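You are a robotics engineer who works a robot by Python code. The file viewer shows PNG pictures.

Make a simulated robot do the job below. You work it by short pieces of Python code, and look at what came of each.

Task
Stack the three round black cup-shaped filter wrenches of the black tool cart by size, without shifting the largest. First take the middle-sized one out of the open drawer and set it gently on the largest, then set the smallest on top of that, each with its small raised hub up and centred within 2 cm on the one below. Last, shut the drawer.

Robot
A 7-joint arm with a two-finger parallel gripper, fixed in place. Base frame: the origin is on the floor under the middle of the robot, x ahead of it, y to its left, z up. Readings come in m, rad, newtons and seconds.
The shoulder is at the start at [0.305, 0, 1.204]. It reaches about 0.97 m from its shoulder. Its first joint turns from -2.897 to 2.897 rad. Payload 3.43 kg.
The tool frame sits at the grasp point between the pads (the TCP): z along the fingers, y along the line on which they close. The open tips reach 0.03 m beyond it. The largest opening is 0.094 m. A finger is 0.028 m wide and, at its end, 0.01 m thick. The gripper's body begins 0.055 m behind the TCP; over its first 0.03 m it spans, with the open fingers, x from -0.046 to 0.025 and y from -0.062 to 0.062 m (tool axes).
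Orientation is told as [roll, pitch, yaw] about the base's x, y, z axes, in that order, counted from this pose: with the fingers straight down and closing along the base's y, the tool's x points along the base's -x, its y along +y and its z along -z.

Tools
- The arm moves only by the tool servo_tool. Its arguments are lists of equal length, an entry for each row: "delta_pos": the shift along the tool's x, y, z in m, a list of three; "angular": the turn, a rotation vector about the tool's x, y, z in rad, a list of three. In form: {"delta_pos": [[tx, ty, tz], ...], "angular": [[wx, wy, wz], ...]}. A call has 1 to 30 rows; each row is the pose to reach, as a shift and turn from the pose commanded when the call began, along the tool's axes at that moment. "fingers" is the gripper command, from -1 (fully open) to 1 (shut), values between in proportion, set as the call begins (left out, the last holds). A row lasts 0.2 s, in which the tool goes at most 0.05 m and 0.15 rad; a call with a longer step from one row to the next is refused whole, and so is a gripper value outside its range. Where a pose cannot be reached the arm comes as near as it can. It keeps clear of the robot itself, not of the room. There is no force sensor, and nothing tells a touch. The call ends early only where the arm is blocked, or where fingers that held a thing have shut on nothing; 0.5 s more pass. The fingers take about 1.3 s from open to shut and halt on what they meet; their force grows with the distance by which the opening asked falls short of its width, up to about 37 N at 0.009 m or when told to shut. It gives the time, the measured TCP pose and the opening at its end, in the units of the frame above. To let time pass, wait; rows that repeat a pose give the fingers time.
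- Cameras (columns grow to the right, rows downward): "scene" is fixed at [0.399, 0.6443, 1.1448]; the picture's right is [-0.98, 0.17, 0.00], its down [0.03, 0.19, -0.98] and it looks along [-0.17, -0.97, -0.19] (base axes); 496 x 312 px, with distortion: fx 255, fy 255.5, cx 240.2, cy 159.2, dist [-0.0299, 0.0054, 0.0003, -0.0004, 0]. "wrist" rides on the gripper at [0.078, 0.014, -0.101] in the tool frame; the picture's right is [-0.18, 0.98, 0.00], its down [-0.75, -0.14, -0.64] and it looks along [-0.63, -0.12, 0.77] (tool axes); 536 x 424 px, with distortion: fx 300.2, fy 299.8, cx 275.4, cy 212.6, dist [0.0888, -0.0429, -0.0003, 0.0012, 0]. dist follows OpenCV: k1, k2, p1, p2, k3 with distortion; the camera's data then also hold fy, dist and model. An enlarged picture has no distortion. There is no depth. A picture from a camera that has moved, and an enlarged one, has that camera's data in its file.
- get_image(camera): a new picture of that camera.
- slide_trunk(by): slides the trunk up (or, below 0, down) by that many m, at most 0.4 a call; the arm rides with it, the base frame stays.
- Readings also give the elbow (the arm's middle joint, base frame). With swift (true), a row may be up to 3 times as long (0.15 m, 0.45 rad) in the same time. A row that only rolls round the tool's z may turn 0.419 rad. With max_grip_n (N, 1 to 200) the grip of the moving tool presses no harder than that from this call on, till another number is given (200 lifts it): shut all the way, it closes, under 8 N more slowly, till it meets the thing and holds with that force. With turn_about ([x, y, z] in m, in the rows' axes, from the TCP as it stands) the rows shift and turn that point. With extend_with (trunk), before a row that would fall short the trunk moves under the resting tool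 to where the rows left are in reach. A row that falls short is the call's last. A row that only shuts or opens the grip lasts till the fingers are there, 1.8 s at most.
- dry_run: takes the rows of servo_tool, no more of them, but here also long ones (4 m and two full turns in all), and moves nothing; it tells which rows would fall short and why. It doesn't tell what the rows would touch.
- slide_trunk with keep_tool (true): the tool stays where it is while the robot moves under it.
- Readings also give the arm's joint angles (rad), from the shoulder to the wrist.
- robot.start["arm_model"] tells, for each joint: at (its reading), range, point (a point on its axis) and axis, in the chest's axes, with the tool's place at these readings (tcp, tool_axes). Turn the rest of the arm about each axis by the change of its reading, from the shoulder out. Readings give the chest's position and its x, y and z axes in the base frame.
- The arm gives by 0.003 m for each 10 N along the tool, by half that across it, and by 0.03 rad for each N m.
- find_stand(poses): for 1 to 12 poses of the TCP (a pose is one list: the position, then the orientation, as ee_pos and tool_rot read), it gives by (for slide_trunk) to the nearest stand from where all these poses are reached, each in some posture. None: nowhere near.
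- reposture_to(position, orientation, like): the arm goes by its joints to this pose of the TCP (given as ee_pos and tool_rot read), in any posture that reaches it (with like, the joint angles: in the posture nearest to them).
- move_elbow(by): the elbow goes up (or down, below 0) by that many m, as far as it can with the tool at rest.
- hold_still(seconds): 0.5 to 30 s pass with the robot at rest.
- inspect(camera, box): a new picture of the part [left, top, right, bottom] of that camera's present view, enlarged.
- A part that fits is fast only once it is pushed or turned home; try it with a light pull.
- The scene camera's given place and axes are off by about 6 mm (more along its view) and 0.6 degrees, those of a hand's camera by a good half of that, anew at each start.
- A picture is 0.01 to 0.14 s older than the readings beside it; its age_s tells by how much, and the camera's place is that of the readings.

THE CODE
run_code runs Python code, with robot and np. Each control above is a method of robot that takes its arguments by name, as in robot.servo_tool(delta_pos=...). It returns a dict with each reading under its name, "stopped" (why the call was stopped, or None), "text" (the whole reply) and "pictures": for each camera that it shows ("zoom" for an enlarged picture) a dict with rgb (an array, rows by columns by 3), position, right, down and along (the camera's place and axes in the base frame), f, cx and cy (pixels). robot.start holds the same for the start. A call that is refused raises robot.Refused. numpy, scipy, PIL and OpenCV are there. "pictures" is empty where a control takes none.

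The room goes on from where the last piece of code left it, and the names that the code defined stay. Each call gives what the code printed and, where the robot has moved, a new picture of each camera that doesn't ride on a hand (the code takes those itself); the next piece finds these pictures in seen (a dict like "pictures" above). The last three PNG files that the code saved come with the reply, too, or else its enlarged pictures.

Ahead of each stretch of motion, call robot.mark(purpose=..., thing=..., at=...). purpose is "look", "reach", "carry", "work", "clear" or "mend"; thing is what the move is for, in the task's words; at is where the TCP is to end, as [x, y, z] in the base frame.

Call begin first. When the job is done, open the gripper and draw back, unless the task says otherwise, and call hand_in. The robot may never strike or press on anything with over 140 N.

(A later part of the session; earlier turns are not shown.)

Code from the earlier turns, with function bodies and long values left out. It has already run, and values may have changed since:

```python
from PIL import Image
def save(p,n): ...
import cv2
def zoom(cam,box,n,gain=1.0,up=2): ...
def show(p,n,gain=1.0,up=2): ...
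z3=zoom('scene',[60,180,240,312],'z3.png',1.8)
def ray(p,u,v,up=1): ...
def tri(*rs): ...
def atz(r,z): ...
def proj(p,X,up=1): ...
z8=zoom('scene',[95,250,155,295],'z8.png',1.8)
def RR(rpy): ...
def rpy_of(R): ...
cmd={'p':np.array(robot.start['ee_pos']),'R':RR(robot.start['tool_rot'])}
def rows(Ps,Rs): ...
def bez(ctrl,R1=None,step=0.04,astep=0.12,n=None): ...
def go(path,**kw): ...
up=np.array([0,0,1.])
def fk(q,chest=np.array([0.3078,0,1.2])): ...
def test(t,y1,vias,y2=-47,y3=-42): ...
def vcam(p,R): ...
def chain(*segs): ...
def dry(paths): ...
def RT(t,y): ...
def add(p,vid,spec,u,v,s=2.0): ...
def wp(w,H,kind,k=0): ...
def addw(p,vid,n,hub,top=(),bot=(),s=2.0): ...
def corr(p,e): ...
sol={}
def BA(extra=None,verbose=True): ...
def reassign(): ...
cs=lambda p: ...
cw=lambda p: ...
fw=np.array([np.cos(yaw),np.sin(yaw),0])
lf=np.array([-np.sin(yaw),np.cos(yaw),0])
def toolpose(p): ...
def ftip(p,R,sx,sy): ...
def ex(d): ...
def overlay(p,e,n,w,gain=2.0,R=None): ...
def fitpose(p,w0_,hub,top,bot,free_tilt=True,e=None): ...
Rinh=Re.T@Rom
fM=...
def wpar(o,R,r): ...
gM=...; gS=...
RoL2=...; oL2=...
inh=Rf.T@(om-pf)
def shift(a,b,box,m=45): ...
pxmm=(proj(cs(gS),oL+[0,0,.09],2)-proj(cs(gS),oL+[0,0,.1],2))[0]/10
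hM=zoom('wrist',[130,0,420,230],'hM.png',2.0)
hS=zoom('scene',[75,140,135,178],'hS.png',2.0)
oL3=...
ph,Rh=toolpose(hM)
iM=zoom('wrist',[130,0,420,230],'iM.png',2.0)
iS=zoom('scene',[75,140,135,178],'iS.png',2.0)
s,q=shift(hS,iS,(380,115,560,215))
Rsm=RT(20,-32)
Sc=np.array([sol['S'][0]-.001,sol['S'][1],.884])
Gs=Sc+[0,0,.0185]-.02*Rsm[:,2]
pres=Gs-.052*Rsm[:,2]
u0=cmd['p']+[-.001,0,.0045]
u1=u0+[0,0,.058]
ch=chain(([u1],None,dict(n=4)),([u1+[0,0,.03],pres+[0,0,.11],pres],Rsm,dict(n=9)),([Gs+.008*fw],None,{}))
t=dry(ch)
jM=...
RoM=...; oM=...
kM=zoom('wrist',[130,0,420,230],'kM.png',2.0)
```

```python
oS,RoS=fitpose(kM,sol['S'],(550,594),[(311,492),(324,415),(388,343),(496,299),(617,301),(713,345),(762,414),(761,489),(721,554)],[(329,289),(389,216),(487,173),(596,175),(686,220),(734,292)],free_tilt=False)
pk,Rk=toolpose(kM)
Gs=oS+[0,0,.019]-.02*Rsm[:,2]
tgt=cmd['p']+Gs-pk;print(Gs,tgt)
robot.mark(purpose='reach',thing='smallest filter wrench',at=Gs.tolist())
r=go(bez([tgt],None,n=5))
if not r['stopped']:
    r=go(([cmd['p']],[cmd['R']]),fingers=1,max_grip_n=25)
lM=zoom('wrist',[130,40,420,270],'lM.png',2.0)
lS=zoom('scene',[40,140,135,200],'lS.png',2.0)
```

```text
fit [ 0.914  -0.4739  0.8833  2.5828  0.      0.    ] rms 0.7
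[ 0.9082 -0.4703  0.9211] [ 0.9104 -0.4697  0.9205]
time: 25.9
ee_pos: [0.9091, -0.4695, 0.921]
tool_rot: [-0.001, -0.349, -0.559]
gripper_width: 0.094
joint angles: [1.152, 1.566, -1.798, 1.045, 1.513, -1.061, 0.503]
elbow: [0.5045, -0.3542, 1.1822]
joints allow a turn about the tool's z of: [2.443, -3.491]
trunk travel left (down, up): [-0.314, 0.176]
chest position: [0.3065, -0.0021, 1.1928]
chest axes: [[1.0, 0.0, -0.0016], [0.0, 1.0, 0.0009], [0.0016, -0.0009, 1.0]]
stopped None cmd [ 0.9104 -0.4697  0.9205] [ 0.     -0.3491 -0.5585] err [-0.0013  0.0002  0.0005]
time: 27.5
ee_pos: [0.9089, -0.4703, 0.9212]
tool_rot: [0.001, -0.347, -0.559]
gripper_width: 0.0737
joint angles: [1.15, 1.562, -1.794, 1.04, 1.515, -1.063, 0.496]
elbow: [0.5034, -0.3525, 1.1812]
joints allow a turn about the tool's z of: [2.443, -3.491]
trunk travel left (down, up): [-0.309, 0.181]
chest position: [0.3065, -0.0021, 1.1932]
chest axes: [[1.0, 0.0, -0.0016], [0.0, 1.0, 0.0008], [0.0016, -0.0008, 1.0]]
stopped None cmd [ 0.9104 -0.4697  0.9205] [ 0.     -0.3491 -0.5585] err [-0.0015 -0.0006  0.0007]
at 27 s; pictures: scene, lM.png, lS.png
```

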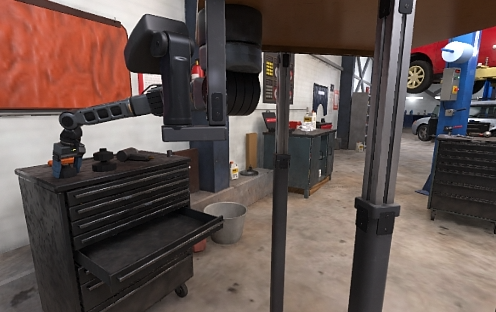

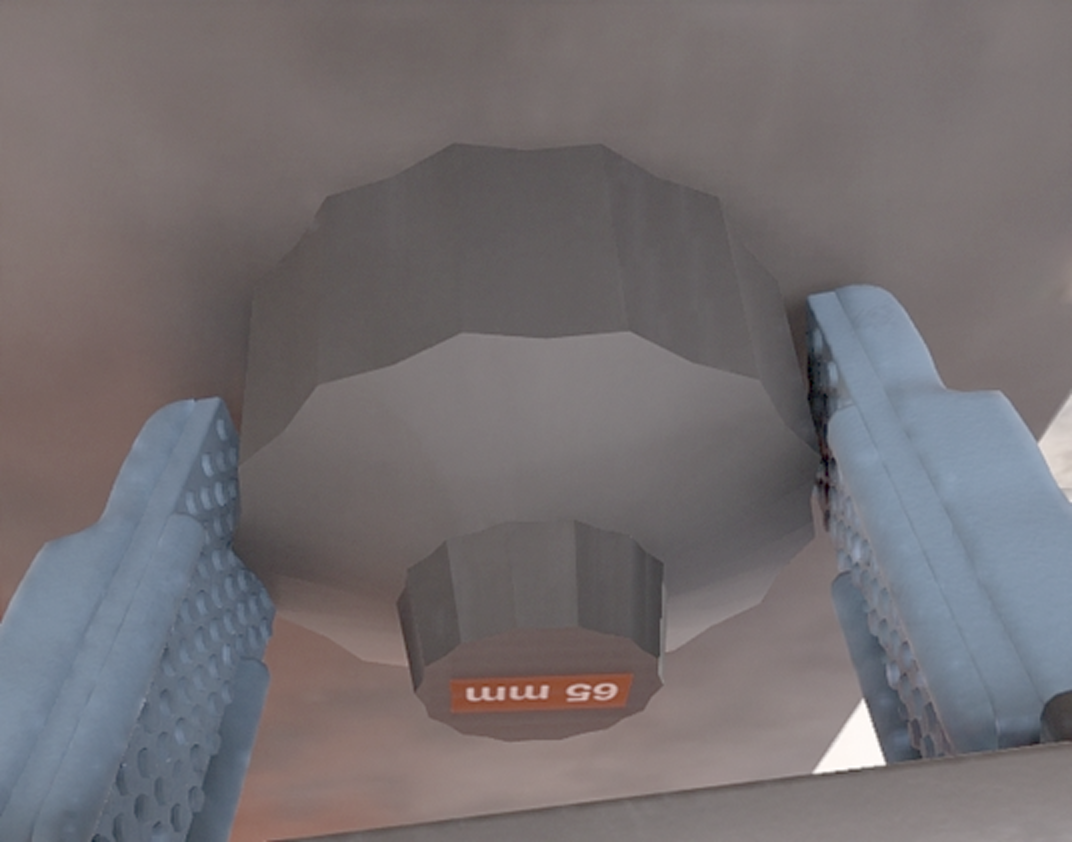

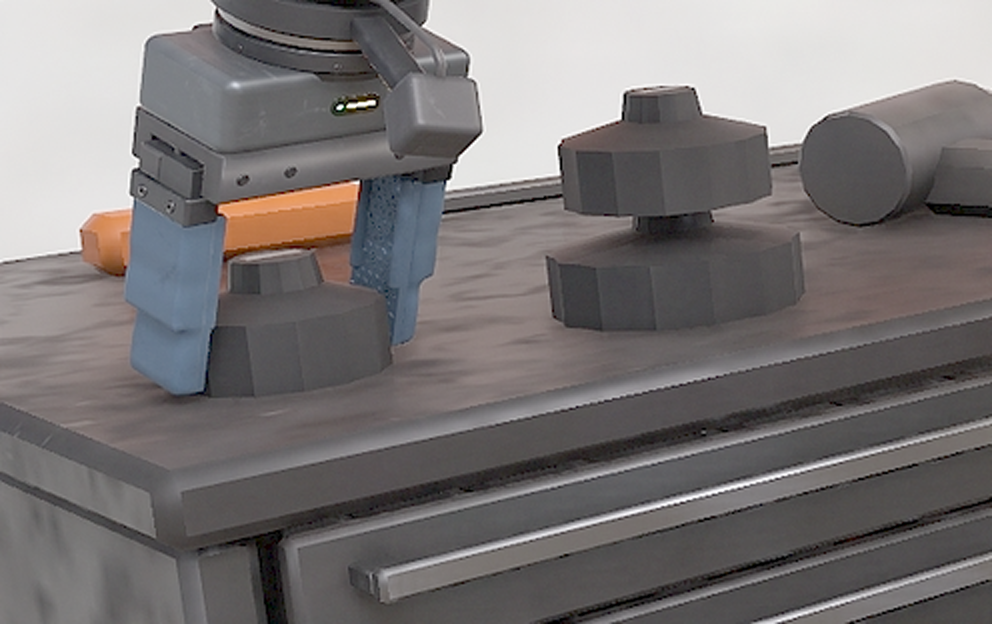

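```python
pl,Rl=toolpose(lM)
os_,Ros=fitpose(lM,wpar(oS,RoS,sol['S'][3]),(540,693),[(240,469),(317,384),(462,332),(630,331),(761,379),(820,456)],[(253,293),(326,197),(454,143),(601,144),(718,197),(779,284)])
inh2=Rl.T@(os_-pl);Rinh2=Rl.T@Ros;print(inh2,Rinh2[:,2])
Rp2=RT(20,-46)
oMm=np.array([.801,-.5735,.9325])
place2=oMm+[0,0,sol['H'][1]]-Rp2@inh2
hov=place2+[0.001,0,.014]
ch=chain(([cmd['p']+[0,0,.10],cmd['p']+[0,0,.17],hov+[0,0,.05],hov],Rp2,dict(n=12)),([place2-[0,0,.005]],None,{}))
print(place2,[(round(float((p-place2)@lf),3),round(float(p[2]),3)) for p in ch[0][0]])
t=dry(ch);print(t)
if t.startswith('every'):
    robot.mark(purpose='carry',thing='smallest filter wrench',at=place2.tolist())
    go(ch[0])
    mM=zoom('wrist',[130,0,420,230],'mM.png',2.0)
    mS=zoom('scene',[72,128,132,166],'mS.png',2.0)
    overlay(mM,sol['ew'],'mMo.png',[wpar(oM,RoM,sol['M'][3])])
```

```text
fit [ 0.9144 -0.474   0.8842  2.5901 -0.0073 -0.0055] rms 1.67
[0.0067 0.0001 0.0361] [-0.3292  0.0045 -0.9442]
[ 0.7967 -0.5692  1.0172] [(0.151, 0.934), (0.15, 0.952), (0.149, 0.975), (0.145, 1.0), (0.135, 1.026), (0.117, 1.048), (0.092, 1.061), (0.065, 1.066), (0.039, 1.064), (0.018, 1.056), (0.005, 1.044), (0.001, 1.031)]
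every row is in reach
time: 30.3
ee_pos: [0.796, -0.5685, 1.0318]
tool_rot: [-0.004, -0.344, -0.803]
gripper_width: 0.0737
joint angles: [1.395, 1.717, -1.726, 1.147, 1.578, -1.199, 0.583]
elbow: [0.4128, -0.3843, 1.2496]
joints allow a turn about the tool's z of: [2.443, -3.491]
trunk travel left (down, up): [-0.309, 0.181]
chest position: [0.3077, -0.0017, 1.1934]
chest axes: [[1.0, -0.0001, -0.0014], [0.0001, 1.0, 0.0011], [0.0014, -0.0011, 1.0]]
stopped None cmd [ 0.7977 -0.5692  1.0312] [-0.     -0.3491 -0.8029] err [-0.0017  0.0007  0.0006]
at 30 s; pictures: scene, mM.png, mS.png, mMo.png
```

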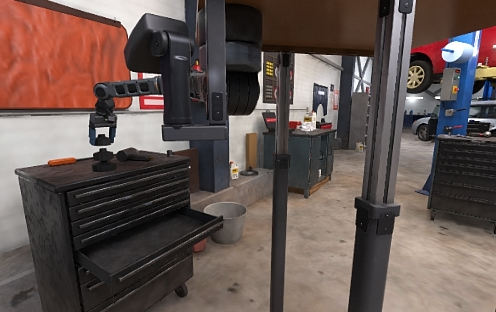

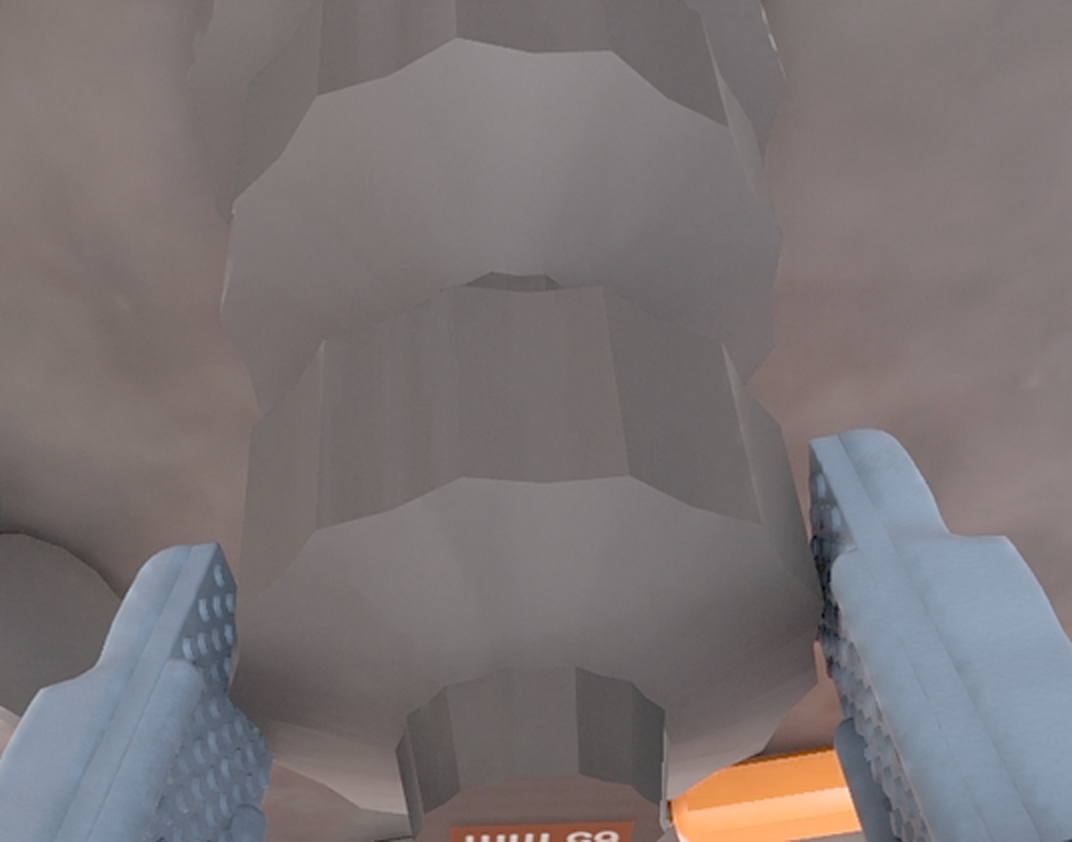

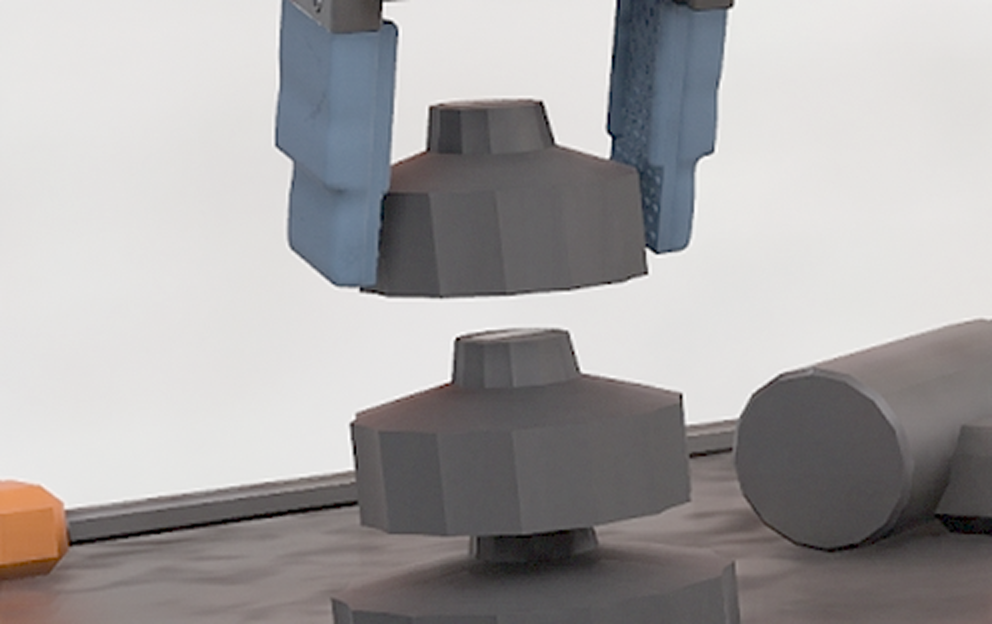

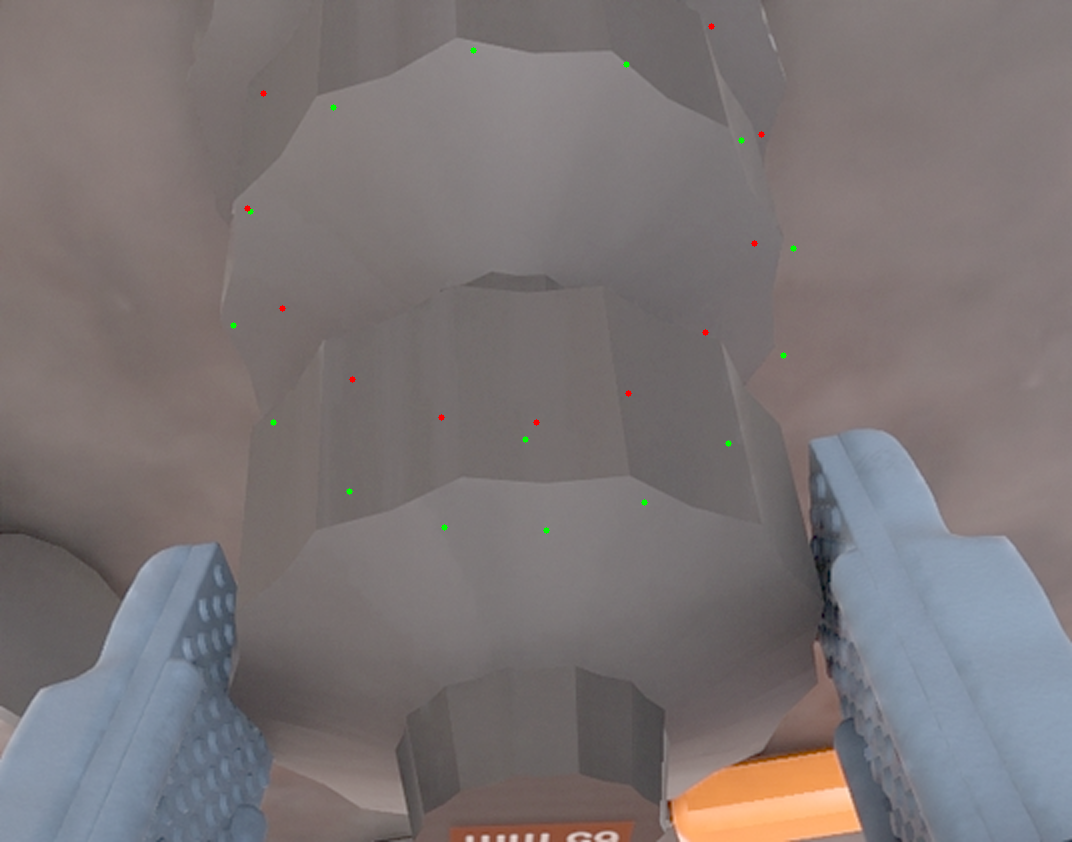

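```python
pm_,Rm_=toolpose(mM)
oM2,RoM2=fitpose(mM,wpar(oM,RoM,sol['M'][3]),None,[(220,318),(235,202),(317,97),(457,38),(611,51),(727,128),(781,238),(773,346)],[],free_tilt=False)
os2,Ros2=fitpose(mM,wpar(pm_+Rm_@inh2,Rm_@Rinh2,sol['S'][3]),None,[(316,529),(462,477),(631,476),(763,524),(823,603)],[(250,434),(324,340),(453,285),(603,286),(720,340),(781,427)],free_tilt=False)
rel=os2-oM2;print('rel',rel,pm_+Rm_@inh2-oM2)
print(proj(cs(mS),[oM2+[0,0,.0485],os2+[0,0,.0485]],2),'seen (512,334),(485,103)')
zS=[]
for uv in((512,334),(485,103)):
    o,d=ray(cs(mS),*uv,2);zS.append(o+d*(oM2[1]-o[1])/d[1])
print(zS[1]-zS[0])
gap=(rel[2]+(zS[1]-zS[0])[2])/2-.0487
tgt=cmd['p']-[rel[0],rel[1],gap+.002];print(gap,tgt)
if np.abs(rel[:2]).max()<.005 and .01<gap<.018:
    robot.mark(purpose='carry',thing='smallest filter wrench',at=tgt.tolist())
    zs=np.array([.7,.42,.22,.09,0])*(gap+.002)
    go(([tgt+[0,0,z] for z in zs],[cmd['R']]*5))
    nM=zoom('wrist',[130,0,420,230],'nM.png',2.0)
    nS=zoom('scene',[72,128,132,166],'nS.png',2.0)
    s,q=shift(mS,nS,(410,85,580,180));print('moved',s,q,s[1]/3.75,'mid',shift(mS,nS,(340,440,710,560)))
```

```text
fit [ 0.7991 -0.573   0.9313  2.7311 -0.      0.    ] rms 0.45
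fit [ 0.7995 -0.5739  0.9952  2.3419 -0.      0.    ] rms 1.61
rel [ 0.0004 -0.0009  0.0639] [ 0.0005 -0.0011  0.0642]
[[524.7747 338.4042]
 [499.7228 105.1517]] seen (512,334),(485,103)
[0.0007 0.     0.0634]
0.014952013861628609 [ 0.7972 -0.5684  1.0143]
time: 31.6
ee_pos: [0.7959, -0.5686, 1.0152]
tool_rot: [-0.002, -0.344, -0.805]
gripper_width: 0.0737
joint angles: [1.398, 1.695, -1.73, 1.154, 1.559, -1.182, 0.592]
elbow: [0.4115, -0.389, 1.2387]
joints allow a turn about the tool's z of: [2.443, -3.491]
trunk travel left (down, up): [-0.309, 0.181]
chest position: [0.3076, -0.0015, 1.1935]
chest axes: [[1.0, 0.0, -0.0013], [0.0, 1.0, 0.0009], [0.0013, -0.0009, 1.0]]
stopped None cmd [ 0.7972 -0.5684  1.0143] [-0.     -0.3491 -0.8029] err [-0.0013 -0.0002  0.0009]
moved [ 4.5307 55.8818] 0.9951557517051697 14.9018017689387 mid (array([0.0137, 0.0659]), 0.9983235001564026)
at 32 s; pictures: scene, nM.png, nS.png
```

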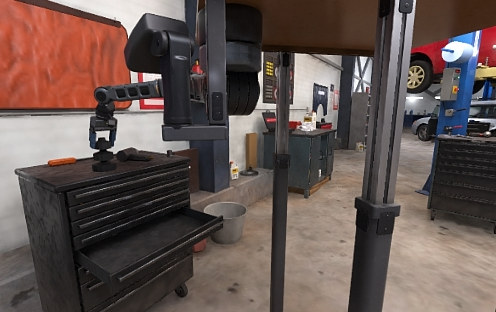

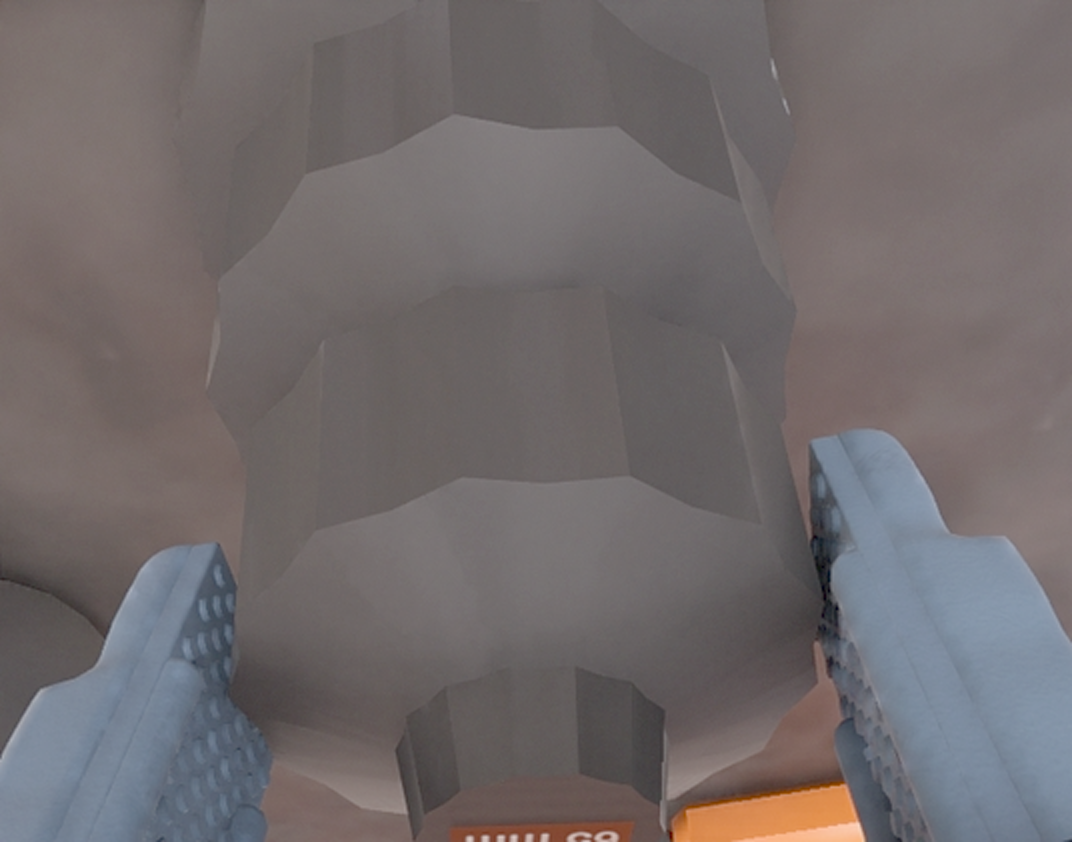

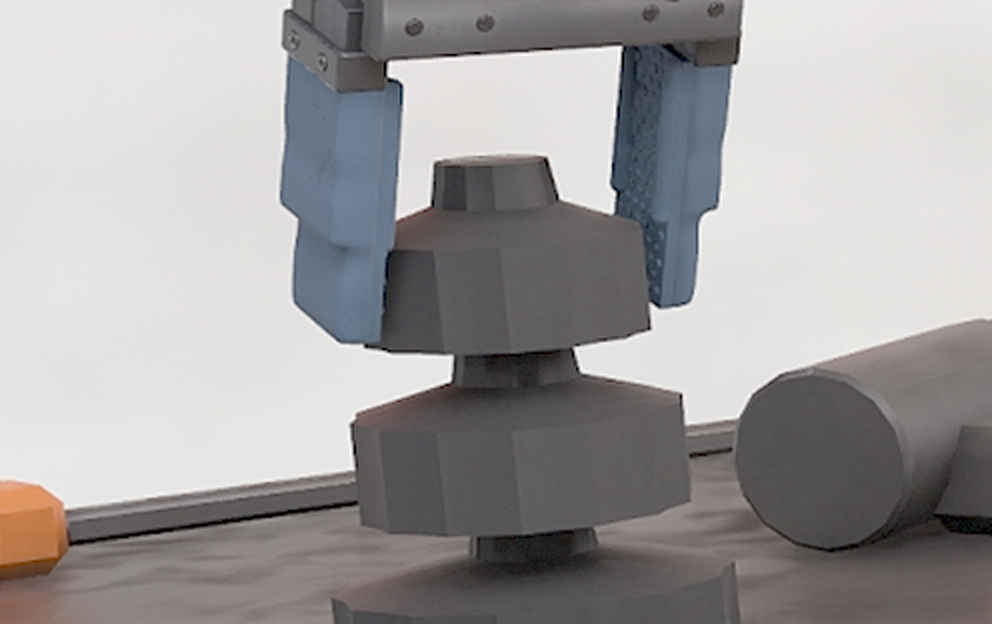

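```python
def atplane(r,n,c):
    o,d=r;return o+d*(c-o@n)/(d@n)
F=lambda p:np.array([p@fw,p@lf,p[2]])
Wd=lambda f,l,z:f*fw+l*lf+z*up
for n in('fc','h1','h2','h3','h4'):print(n,F(sol[n]))
hl=np.mean([sol[n]@lf for n in('h1','h2','h3','h4')])
print('open handle end (z3)',F(atplane(ray(cs(z3),358,463,2),lf,hl)))
print('top,bottom',F(atplane(ray(cs(z8),434,400,2),lf,hl)),F(atplane(ray(cs(z8),437,438,2),lf,hl)))
print('panel bottom',F(atplane(ray(cs(z8),328,603,2),lf,sol['fc']@lf)))
for t in (35,42):
  for l in (.06,.13,.2):
    Rd=RT(t,-45);cor=np.array([-.014,0,.03])
    a=Wd(.555,l,.585)-Rd@cor;b=Wd(.845,l,.585)-Rd@cor
    u1=cmd['p']+[0,0,.035]-.07*fw
    ch=chain(([cmd['p']+[0,0,.03]-.015*fw,u1],None,dict(n=4)),([Wd(.72,(l+.16)/2,1.05),Wd(.62,l,.85),a+[0,0,.12]-.02*fw,a],Rd,{}),([b],None,{}))
    print(t,l,dry(ch)[:150])
```

```text
fc [0.6167 0.3614 0.6092]
h1 [0.8385 0.3447 0.8368]
h2 [0.8387 0.3447 0.7772]
h3 [0.839  0.3445 0.7173]
h4 [0.8398 0.3447 0.6559]
open handle end (z3) [0.589  0.3446 0.5975]
top,bottom [0.5834 0.3446 0.5998] [0.5838 0.3446 0.5892]
panel bottom [0.6115 0.3614 0.5416]
35 0.06 every row is in reach
35 0.13 every row is in reach
35 0.2 would fall short: row 19, 20 (row 19: joint 3 at its end (1 is at the shoulder); short by 0.03 m and 0.017 rad; another posture of the arm reaches the
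42 0.06 would fall short: row 24 (row 24: the arm would meet the robot's body; short by 0.036 m and 0.0 rad; another posture of the arm reaches the last pose;
42 0.13 would fall short: row 19, 20, 21 (row 19: joint 3 at its end (1 is at the shoulder); short by 0.043 m and 0.035 rad; another posture of the arm reache
42 0.2 would fall short: row 17, 18, 19, 20, 21, 22 (row 17: the arm would meet the robot's body; short by 0.02 m and 0.017 rad; another posture of the arm r
at 32 s; pictures: scene
```

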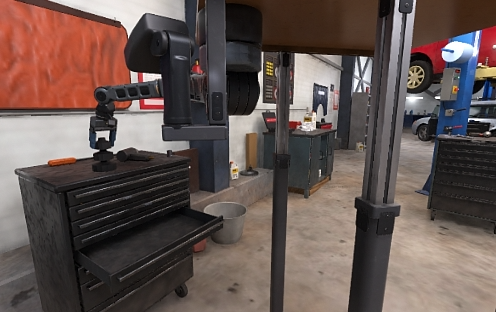

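```python
l=.075;Rd0=RT(28,-45);Rd1=RT(40,-45)
a=Wd(.558,l,.596)-Rd0@cor;b=Wd(.845,l,.594)-Rd1@cor
u0=cmd['p']+[0,0,.002]
u1=u0+[0,0,.04]-.07*fw
via=[Wd(.72,.13,1.06),Wd(.62,l,.85),a+[0,0,.12]-.025*fw,a]
ch=chain(([u0+[0,0,.03]-.015*fw,u1],None,dict(n=4)),(via,Rd0,{}),([b],Rd1,{}))
t=dry(ch);print(t)
print([F(p+R@cor).round(3).tolist() for p,R in zip(*ch[1])])
if t.startswith('every'):
    robot.mark(purpose='clear',thing='smallest filter wrench',at=u1.tolist())
    r=go(([u0]*2,[cmd['R']]*2),fingers=-1)
    if r['gripper_width']>.088:
        go(bez([u0+[0,0,.03]-.015*fw,u1],None,n=4))
        oS_=zoom('scene',[72,128,132,166],'oS.png',2.0)
        oM_=zoom('wrist',[130,0,420,230],'oM.png',2.0)
        oS2=zoom('scene',[70,135,135,176],'oS2.png',2.0)
        print(shift(nS,oS_,(410,140,580,235)),shift(nS,oS_,(340,440,710,560)))
```

```text
would fall short: row 17, 18, 19, 20, 21, 22 (row 17: the arm would meet the robot's body; short by 0.009 m and 0.0 rad; another posture of the arm reaches the last pose; with extend_with the robot looks for a place from which the rows are in reach)
[[0.904, 0.159, 1.033], [0.884, 0.155, 1.031], [0.862, 0.15, 1.026], [0.837, 0.144, 1.017], [0.811, 0.137, 1.004], [0.785, 0.13, 0.988], [0.758, 0.123, 0.967], [0.732, 0.115, 0.944], [0.707, 0.108, 0.917], [0.683, 0.102, 0.889], [0.66, 0.096, 0.86], [0.639, 0.09, 0.83], [0.619, 0.086, 0.799], [0.601, 0.082, 0.769], [0.585, 0.079, 0.738], [0.572, 0.077, 0.709], [0.563, 0.076, 0.681], [0.557, 0.075, 0.655], [0.555, 0.075, 0.631], [0.556, 0.075, 0.611], [0.558, 0.075, 0.596]]
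at 32 s; pictures: scene
```

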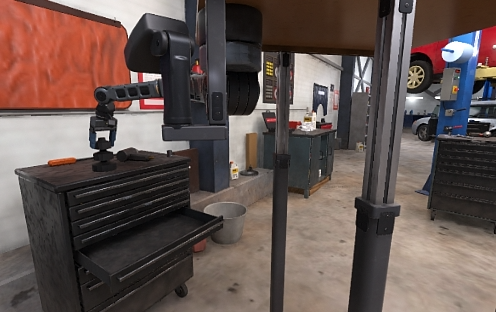

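```python
for t0 in (12,20,26):
  for l in (.04,.08,.12):
    Rd0=RT(t0,-45);a=Wd(.56,l,.598)-Rd0@cor;b=Wd(.845,l,.594)-Rd1@cor
    via=[Wd(.70,.13,1.06),Wd(.74,l,.78),a+[0,0,.11]-.025*fw,a]
    ch=chain(([u0+[0,0,.03]-.015*fw,u1],None,dict(n=4)),(via,Rd0,{}),([b],Rd1,{}))
    print(t0,l,dry(ch)[:110],'|',dry(ch[:2])[:110])
print([F(p+R@cor).round(3).tolist() for p,R in zip(*ch[1])])
```

```text
12 0.04 every row is in reach | every row is in reach
12 0.08 every row is in reach | every row is in reach
12 0.12 every row is in reach | every row is in reach
20 0.04 every row is in reach | every row is in reach
20 0.08 every row is in reach | every row is in reach
20 0.12 every row is in reach | every row is in reach
26 0.04 every row is in reach | every row is in reach
26 0.08 every row is in reach | every row is in reach
26 0.12 every row is in reach | every row is in reach
[[0.903, 0.159, 1.033], [0.884, 0.155, 1.03], [0.861, 0.151, 1.023], [0.837, 0.147, 1.01], [0.814, 0.143, 0.992], [0.791, 0.138, 0.968], [0.77, 0.135, 0.94], [0.75, 0.131, 0.91], [0.73, 0.129, 0.879], [0.71, 0.126, 0.847], [0.689, 0.125, 0.816], [0.668, 0.123, 0.785], [0.646, 0.122, 0.756], [0.624, 0.121, 0.729], [0.604, 0.121, 0.703], [0.585, 0.12, 0.679], [0.571, 0.12, 0.656], [0.561, 0.12, 0.633], [0.558, 0.12, 0.614], [0.56, 0.12, 0.598]]
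at 32 s; pictures: scene
```

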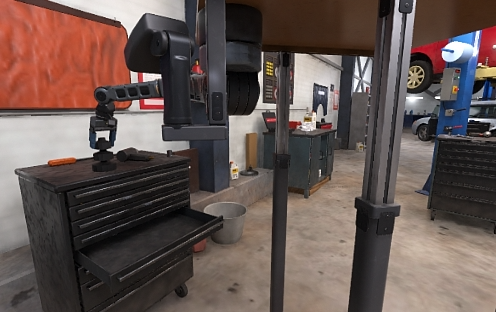

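```python
l=.07;Rd0=RT(20,-45);a=Wd(.558,l,.592)-Rd0@cor;b=Wd(.845,l,.592)-Rd1@cor
via=[Wd(.70,.13,1.06),Wd(.74,l,.78),a+[0,0,.11]-.025*fw,a]
robot.mark(purpose='clear',thing='smallest filter wrench',at=u1.tolist())
r=go(([u0]*2,[cmd['R']]*2),fingers=-1)
if r['gripper_width']>.088:
    go(bez([u0+[0,0,.03]-.015*fw,u1],None,n=4))
    oS_=zoom('scene',[72,128,132,166],'oS.png',2.0)
    oM_=zoom('wrist',[130,30,420,260],'oM.png',2.0)
    oS2=zoom('scene',[70,135,135,176],'oS2.png',2.0)
    print(shift(nS,oS_,(410,140,580,235)),shift(nS,oS_,(340,440,710,560)))
    ch=chain((via,Rd0,{}),([b],Rd1,{}));print(dry(ch),dry(ch[:1]))
```

```text
time: 32.4
ee_pos: [0.7963, -0.5685, 1.0171]
tool_rot: [-0.002, -0.344, -0.805]
gripper_width: 0.0935
joint angles: [1.4, 1.695, -1.73, 1.157, 1.559, -1.183, 0.592]
elbow: [0.4109, -0.3875, 1.2393]
joints allow a turn about the tool's z of: [2.443, -3.491]
trunk travel left (down, up): [-0.309, 0.181]
chest position: [0.3077, -0.0016, 1.1933]
chest axes: [[1.0, 0.0, -0.0014], [0.0, 1.0, 0.001], [0.0014, -0.001, 1.0]]
stopped None cmd [ 0.7972 -0.5684  1.0163] [-0.     -0.3491 -0.8029] err [-0.0009 -0.0001  0.0008]
time: 33.7
ee_pos: [0.7453, -0.5182, 1.0578]
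tool_rot: [-0.002, -0.346, -0.807]
gripper_width: 0.0935
joint angles: [1.566, 1.803, -1.7, 1.492, 1.574, -1.204, 0.761]
elbow: [0.3425, -0.392, 1.2822]
joints allow a turn about the tool's z of: [2.094, -3.665]
trunk travel left (down, up): [-0.309, 0.181]
chest position: [0.3058, -0.0018, 1.1924]
chest axes: [[1.0, 0.0001, -0.0013], [-0.0001, 1.0, 0.0009], [0.0013, -0.0009, 1.0]]
stopped None cmd [ 0.7477 -0.5189  1.0563] [-0.     -0.3491 -0.8029] err [-0.0024  0.0007  0.0015]
(array([1.3174, 0.7636]), 0.7653356790542603) (array([ 0.   , -0.075]), 0.9980141520500183)
every row is in reach every row is in reach
at 34 s; pictures: scene, oS.png, oM.png, oS2.png
```

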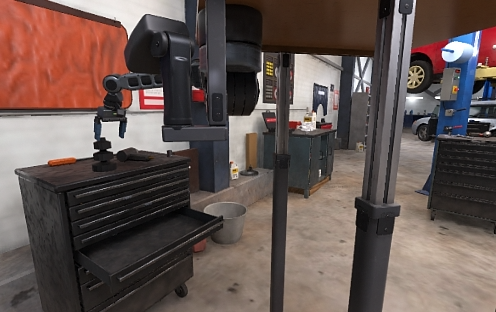

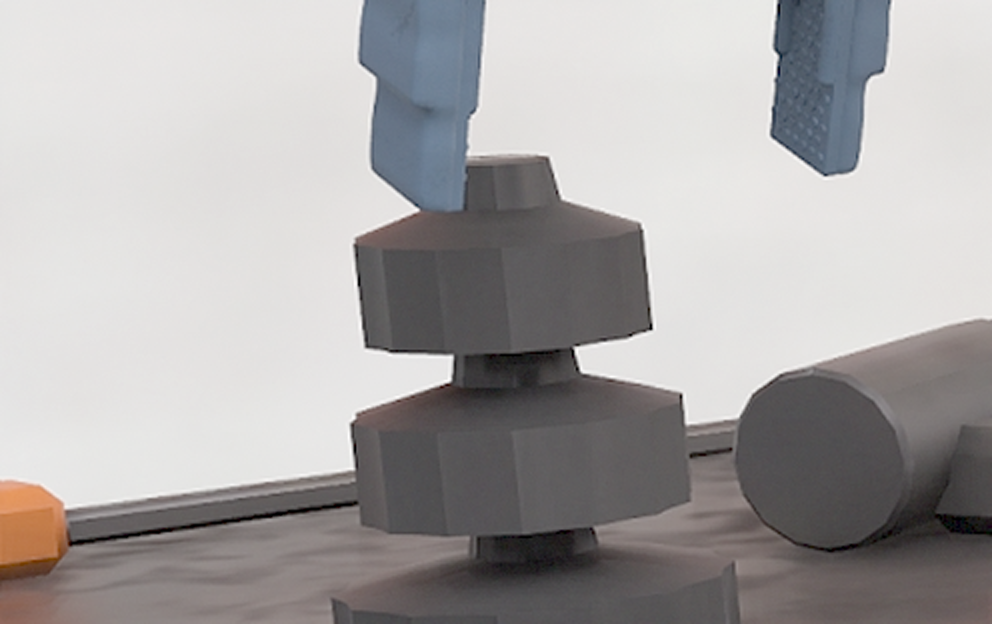

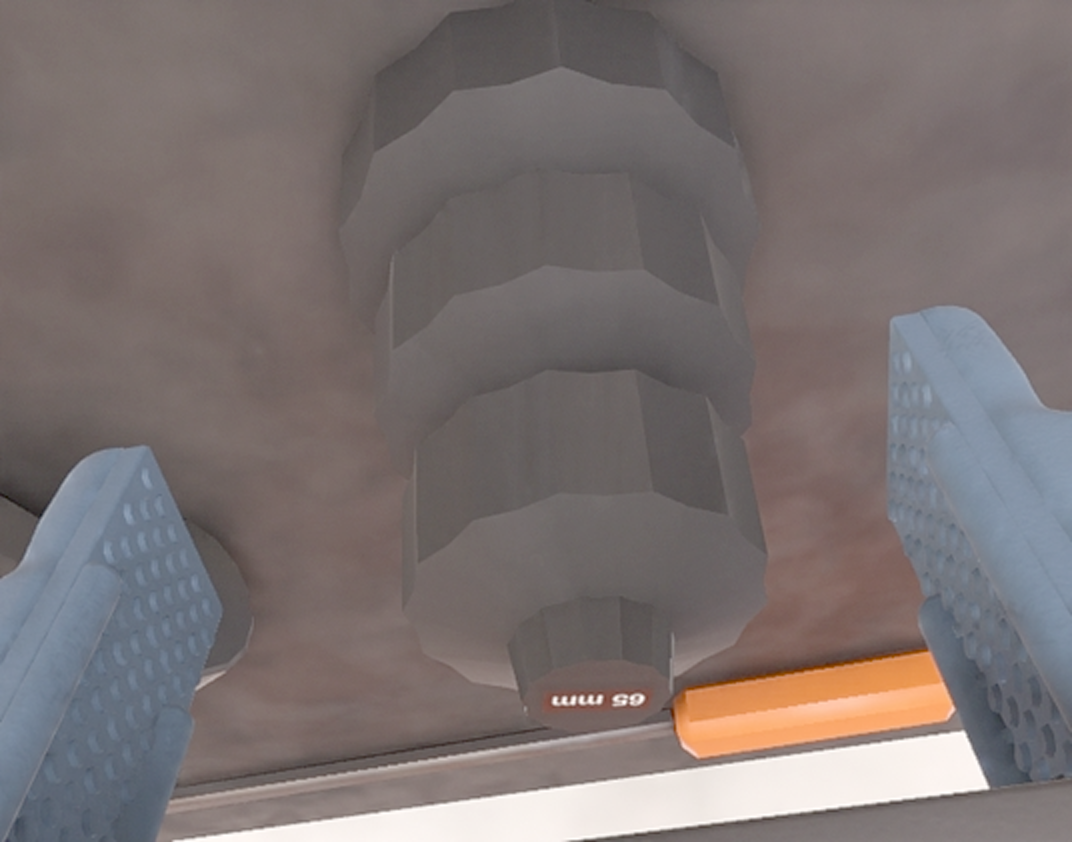

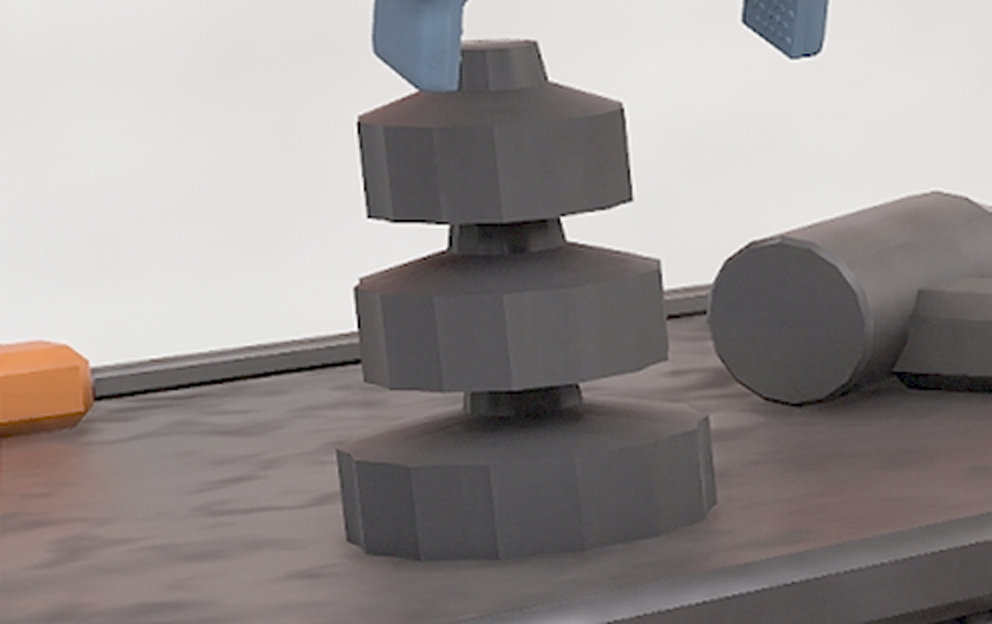

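```python
A_,_=fitpose(oM_,wpar(oL2,RoL2,sol['L'][3]),None,[(338,235),(374,152),(454,91),(562,67),(666,88),(738,148)],[(375,74),(450,14),(652,13),(718,72)],free_tilt=False)
B_,_=fitpose(oM_,wpar(oM,RoM,sol['M'][3]),None,[(393,348),(455,295),(547,265),(643,269),(719,306),(754,366)],[(394,254),(630,174),(702,210)],free_tilt=False)
C_,_=fitpose(oM_,wpar(oM+[0,0,.0487],Ros2,sol['S'][3]),(598,699),[(402,612),(419,562),(477,518),(562,494),(653,492),(727,515),(768,557)],[(547,369),(636,370),(706,397)],free_tilt=False)
print(B_-A_,C_-B_)
robot.mark(purpose='reach',thing='drawer',at=a.tolist())
go(bez(via,Rd0))
pM=robot.get_image(camera='wrist')['pictures']['wrist'];show(pM,'pM.png',1.8)
pS=zoom('scene',[160,215,230,265],'pS.png',2.0)
def drawline(n,c,f,z,col=(0,255,0)):
    im=np.array(Image.open(n));P=proj(c,[Wd(f,ll,z) for ll in np.linspace(-.02,.16,19)],2)
    for q in P: cv2.circle(im,(int(q[0]),int(q[1])),2,col,-1)
    Image.fromarray(im).save(n)
for n,c in(('pM.png',cw(pM)),('pS.png',cs(pS))):
    drawline(n,c,.5835,.5998);drawline(n,c,.5835,.589,(255,0,0))
```

```text
fit [ 0.8016 -0.5741  0.8841  2.5839 -0.     -0.    ] rms 0.92
fit [ 0.8012 -0.5738  0.9314  2.7233  0.     -0.    ] rms 1.16
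fit [ 0.8021 -0.5745  0.9793  2.3321 -0.      0.    ] rms 1.14
[-0.0004  0.0003  0.0473] [ 0.0009 -0.0007  0.0479]
time: 40.0
ee_pos: [0.4255, -0.3265, 0.6171]
tool_rot: [0.0, -0.348, -0.789]
gripper_width: 0.0935
joint angles: [2.723, 0.845, -2.306, 2.0, 0.431, -1.082, 0.508]
elbow: [0.056, -0.1441, 0.9095]
joints allow a turn about the tool's z of: [2.618, 0.0]
trunk travel left (down, up): [-0.309, 0.181]
chest position: [0.3065, -0.0008, 1.1937]
chest axes: [[1.0, 0.0, -0.0009], [0.0, 1.0, 0.0004], [0.0009, -0.0004, 1.0]]
stopped None cmd [ 0.4275 -0.3285  0.6154] [ 0.     -0.3491 -0.7854] err [-0.002   0.002   0.0017]
at 40 s; pictures: scene, pM.png, pS.png
```

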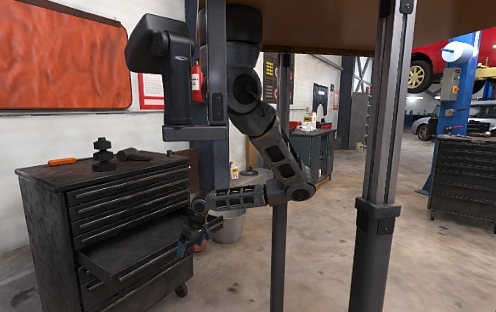

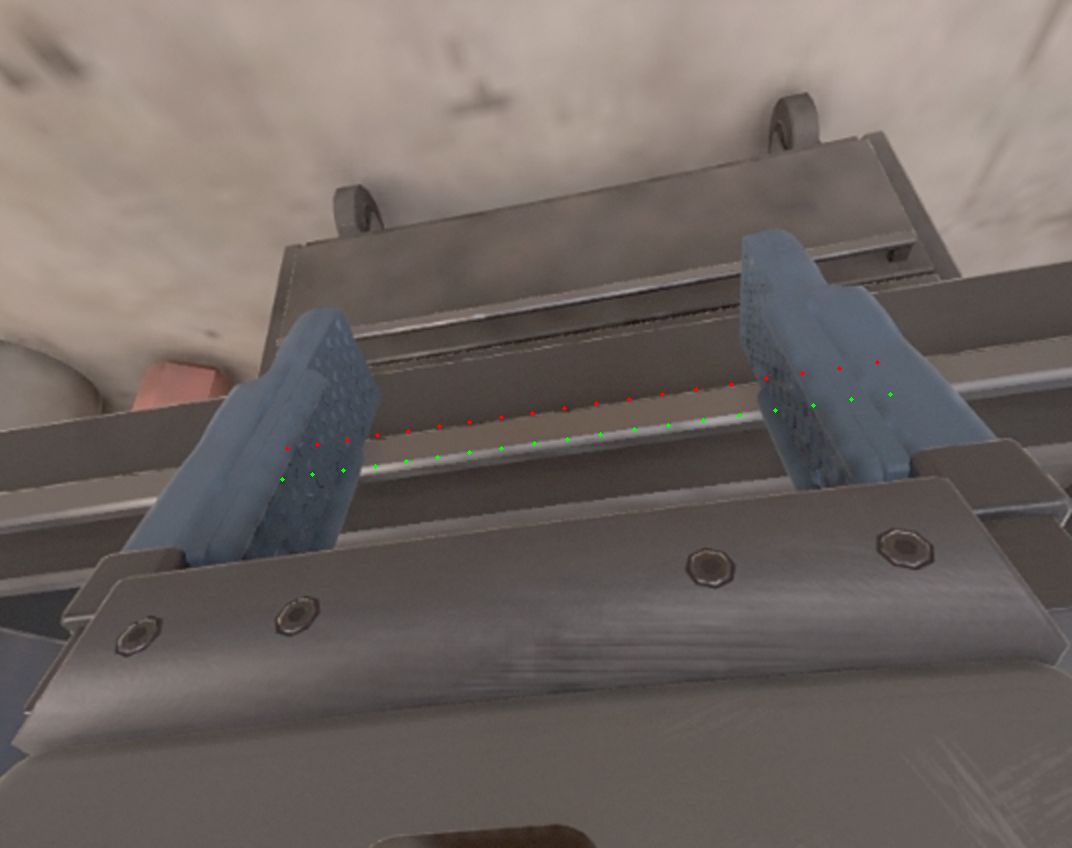

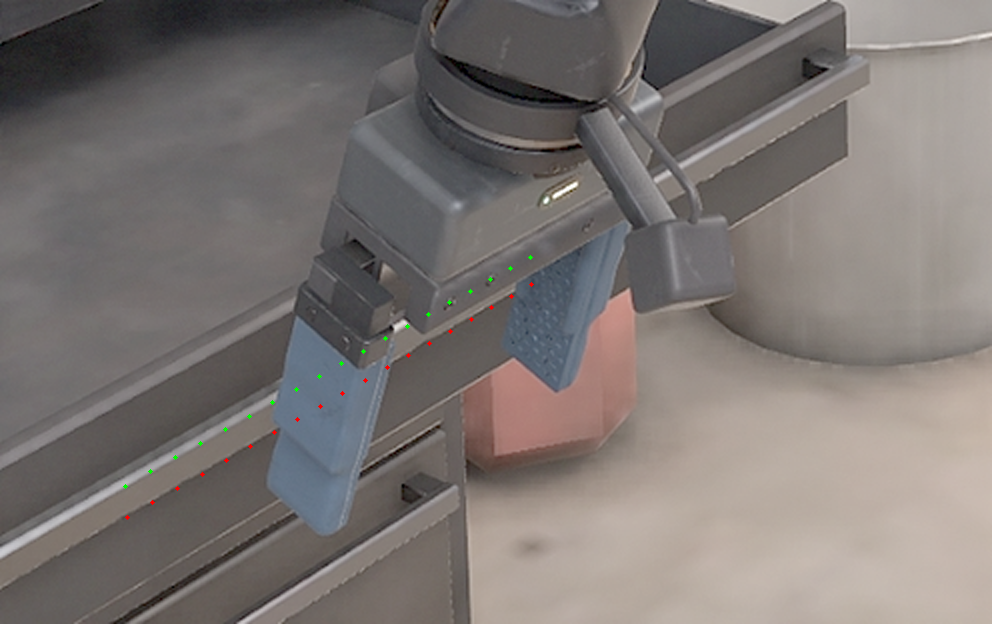

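```python
steps=np.array([10,10,9,11,15,20,24,26,26,26,24,20,16,12,8,5,3.]);fs=.558+np.cumsum(steps)/steps.sum()*(.824-.558)
ts=20+20*np.clip((fs-.59)/(.80-.59),0,1)
Rs=[RT(t,-45) for t in ts];Ps=[Wd(f,l,.5915)-R@cor for f,R in zip(fs,Rs)]
t=robot.dry_run(**rows(Ps+[b],Rs+[Rd1]))['text'];print(t)
if t.startswith('every'):
    robot.mark(purpose='work',thing='drawer',at=(Wd(.836,l,.5915)-Rd1@cor).tolist())
    go((Ps,Rs))
    qM=robot.get_image(camera='wrist')['pictures']['wrist'];show(qM,'qM.png',1.8)
    qS=zoom('scene',[65,190,205,280],'qS.png',2.0)
    qE=zoom('scene',[62,222,122,267],'qE.png',2.0)
    pq_,Rq_=toolpose(qM);print(F(pq_+Rq_@cor))
```

```text
every row is in reach
time: 43.7
ee_pos: [0.609, -0.5102, 0.6067]
tool_rot: [-0.004, -0.694, -0.782]
gripper_width: 0.0935
joint angles: [2.066, 0.567, -1.585, 1.393, 0.377, -0.738, 0.305]
elbow: [0.2368, -0.2074, 0.8549]
joints allow a turn about the tool's z of: [3.316, -5.061]
trunk travel left (down, up): [-0.309, 0.181]
chest position: [0.3068, -0.0011, 1.1934]
chest axes: [[1.0, 0.0, -0.0011], [0.0, 1.0, 0.0006], [0.0011, -0.0006, 1.0]]
stopped None cmd [ 0.6109 -0.5119  0.6055] [ 0.     -0.6981 -0.7854] err [-0.0019  0.0017  0.0012]
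[0.8237 0.0702 0.5926]
at 44 s; pictures: scene, qM.png, qS.png, qE.png
```

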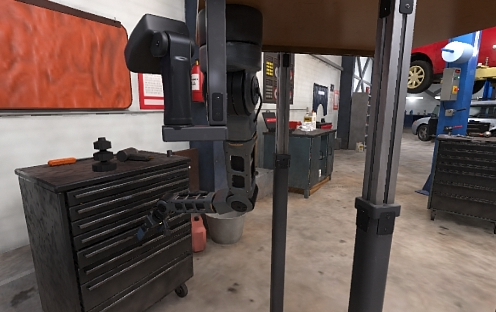

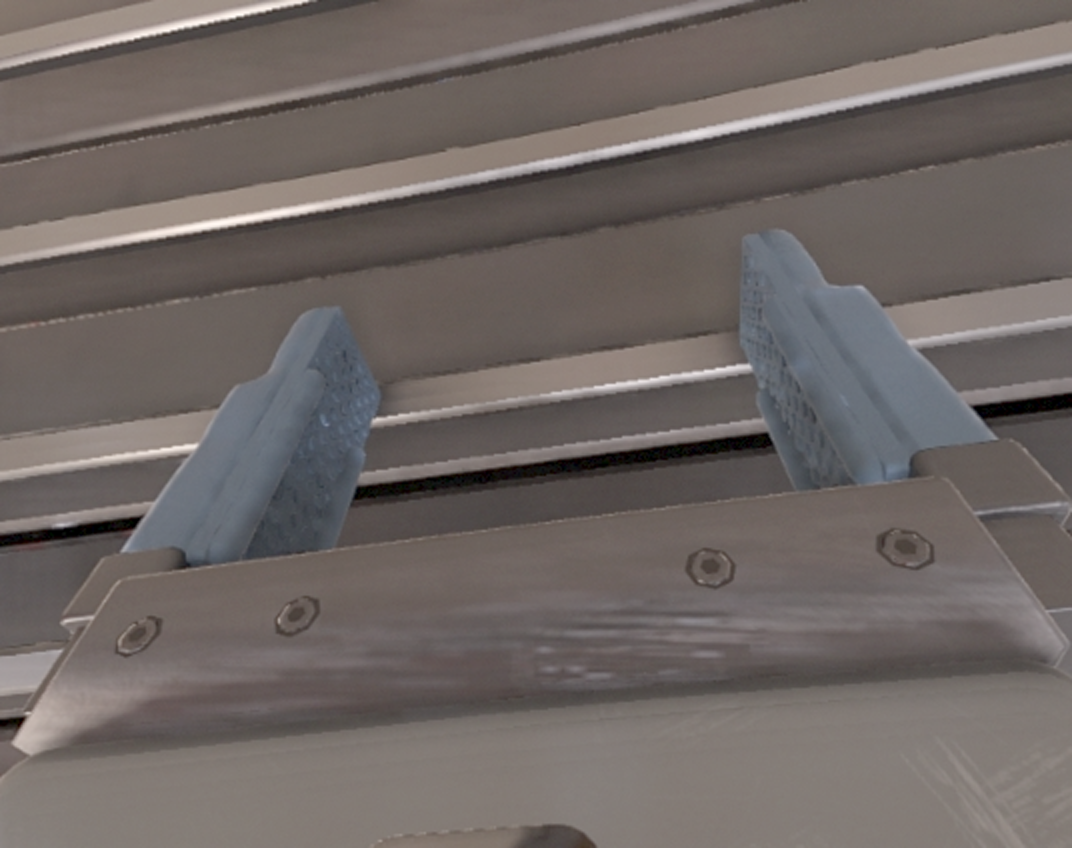

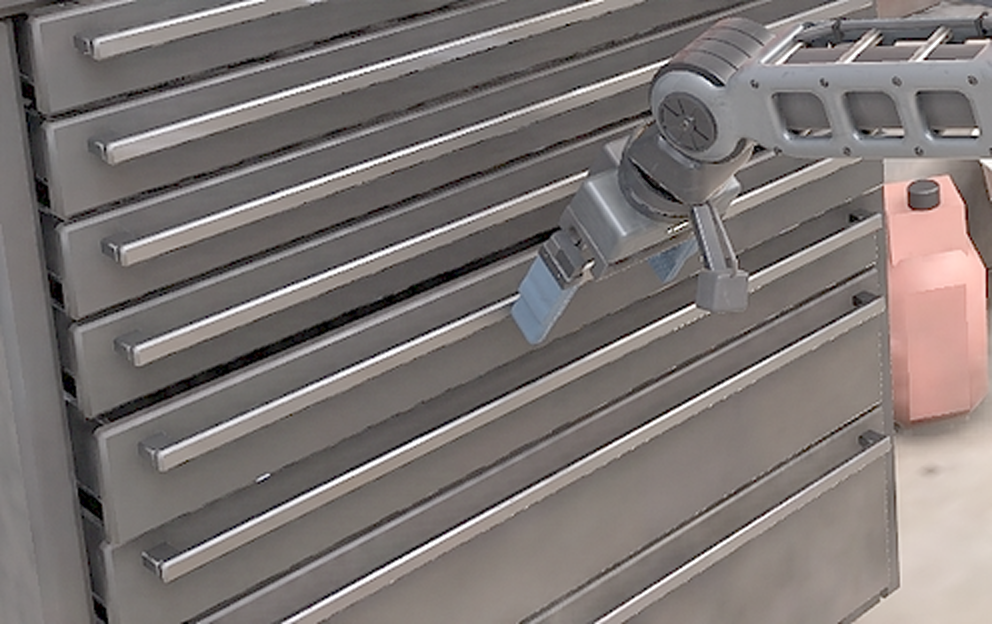

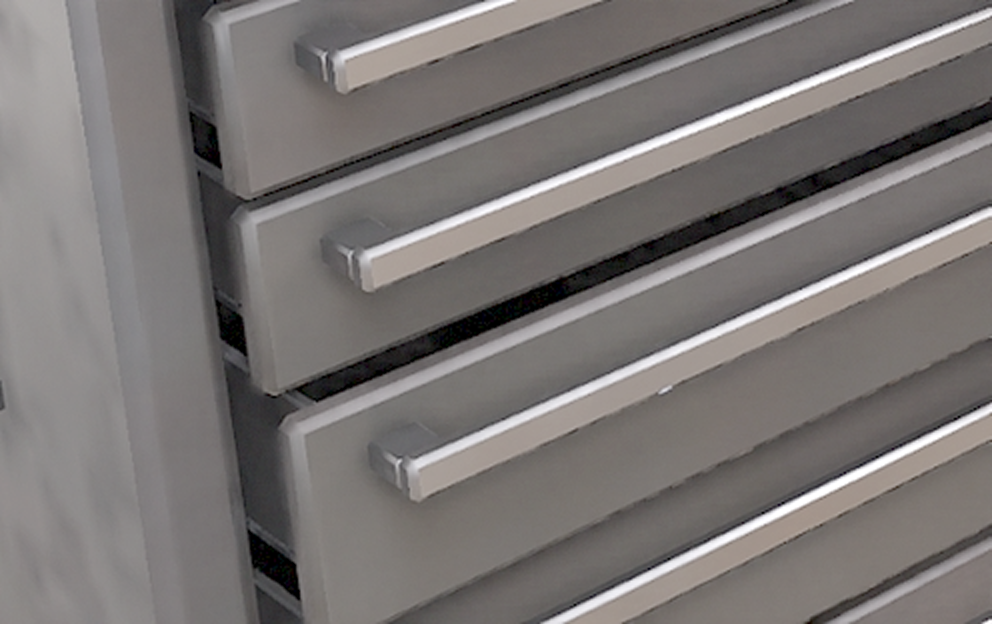

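```python
hs=[F(atplane(ray(cs(qE),*uv,2),lf,hl)) for uv in((345,93),(372,291),(420,501))];print(hs)
rest=hs[1][0]-hs[2][0];print(rest)
if .004<rest<.016:
    d=rest+.0025
    robot.mark(purpose='work',thing='drawer',at=(cmd['p']+d*fw).tolist())
    go(([cmd['p']+d*k*fw for k in(.3,.58,.82,1)],[cmd['R']]*4))
    rE=zoom('scene',[62,222,122,267],'rE.png',2.0)
    rS=zoom('scene',[70,135,135,176],'rS.png',2.0)
    s,q=shift(qE,rE,(355,420,470,515));print(s,q,F(atplane(ray(cs(qE),420+s[0],501+s[1],2),lf,hl)),'cart',shift(qE,rE,(305,205,420,305)),'stack',shift(oS2,rS,(330,110,730,570)))
```

```text
[array([0.8377, 0.3446, 0.7078]), array([0.837 , 0.3446, 0.6479]), array([0.8235, 0.3446, 0.5874])]
0.013444670321464347
time: 44.7
ee_pos: [0.6184, -0.521, 0.6074]
tool_rot: [-0.004, -0.69, -0.783]
gripper_width: 0.0936
joint angles: [2.0, 0.59, -1.546, 1.342, 0.398, -0.723, 0.312]
elbow: [0.2469, -0.2193, 0.8624]
joints allow a turn about the tool's z of: [3.316, -5.061]
trunk travel left (down, up): [-0.309, 0.181]
chest position: [0.3065, -0.0007, 1.1935]
chest axes: [[1.0, 0.0, -0.0009], [0.0, 1.0, 0.0003], [0.0009, -0.0003, 1.0]]
stopped None cmd [ 0.6222 -0.5232  0.6055] [ 0.     -0.6981 -0.7854] err [-0.0038  0.0022  0.0019]
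[-23.2675 -14.2629] 0.9748225212097168 [0.8375 0.3446 0.5868] cart (array([ 0.0148, -0.0029]), 0.9987443089485168) stack (array([-0.0083,  0.0045]), 0.9991351366043091)
at 45 s; pictures: scene, rE.png, rS.png
```

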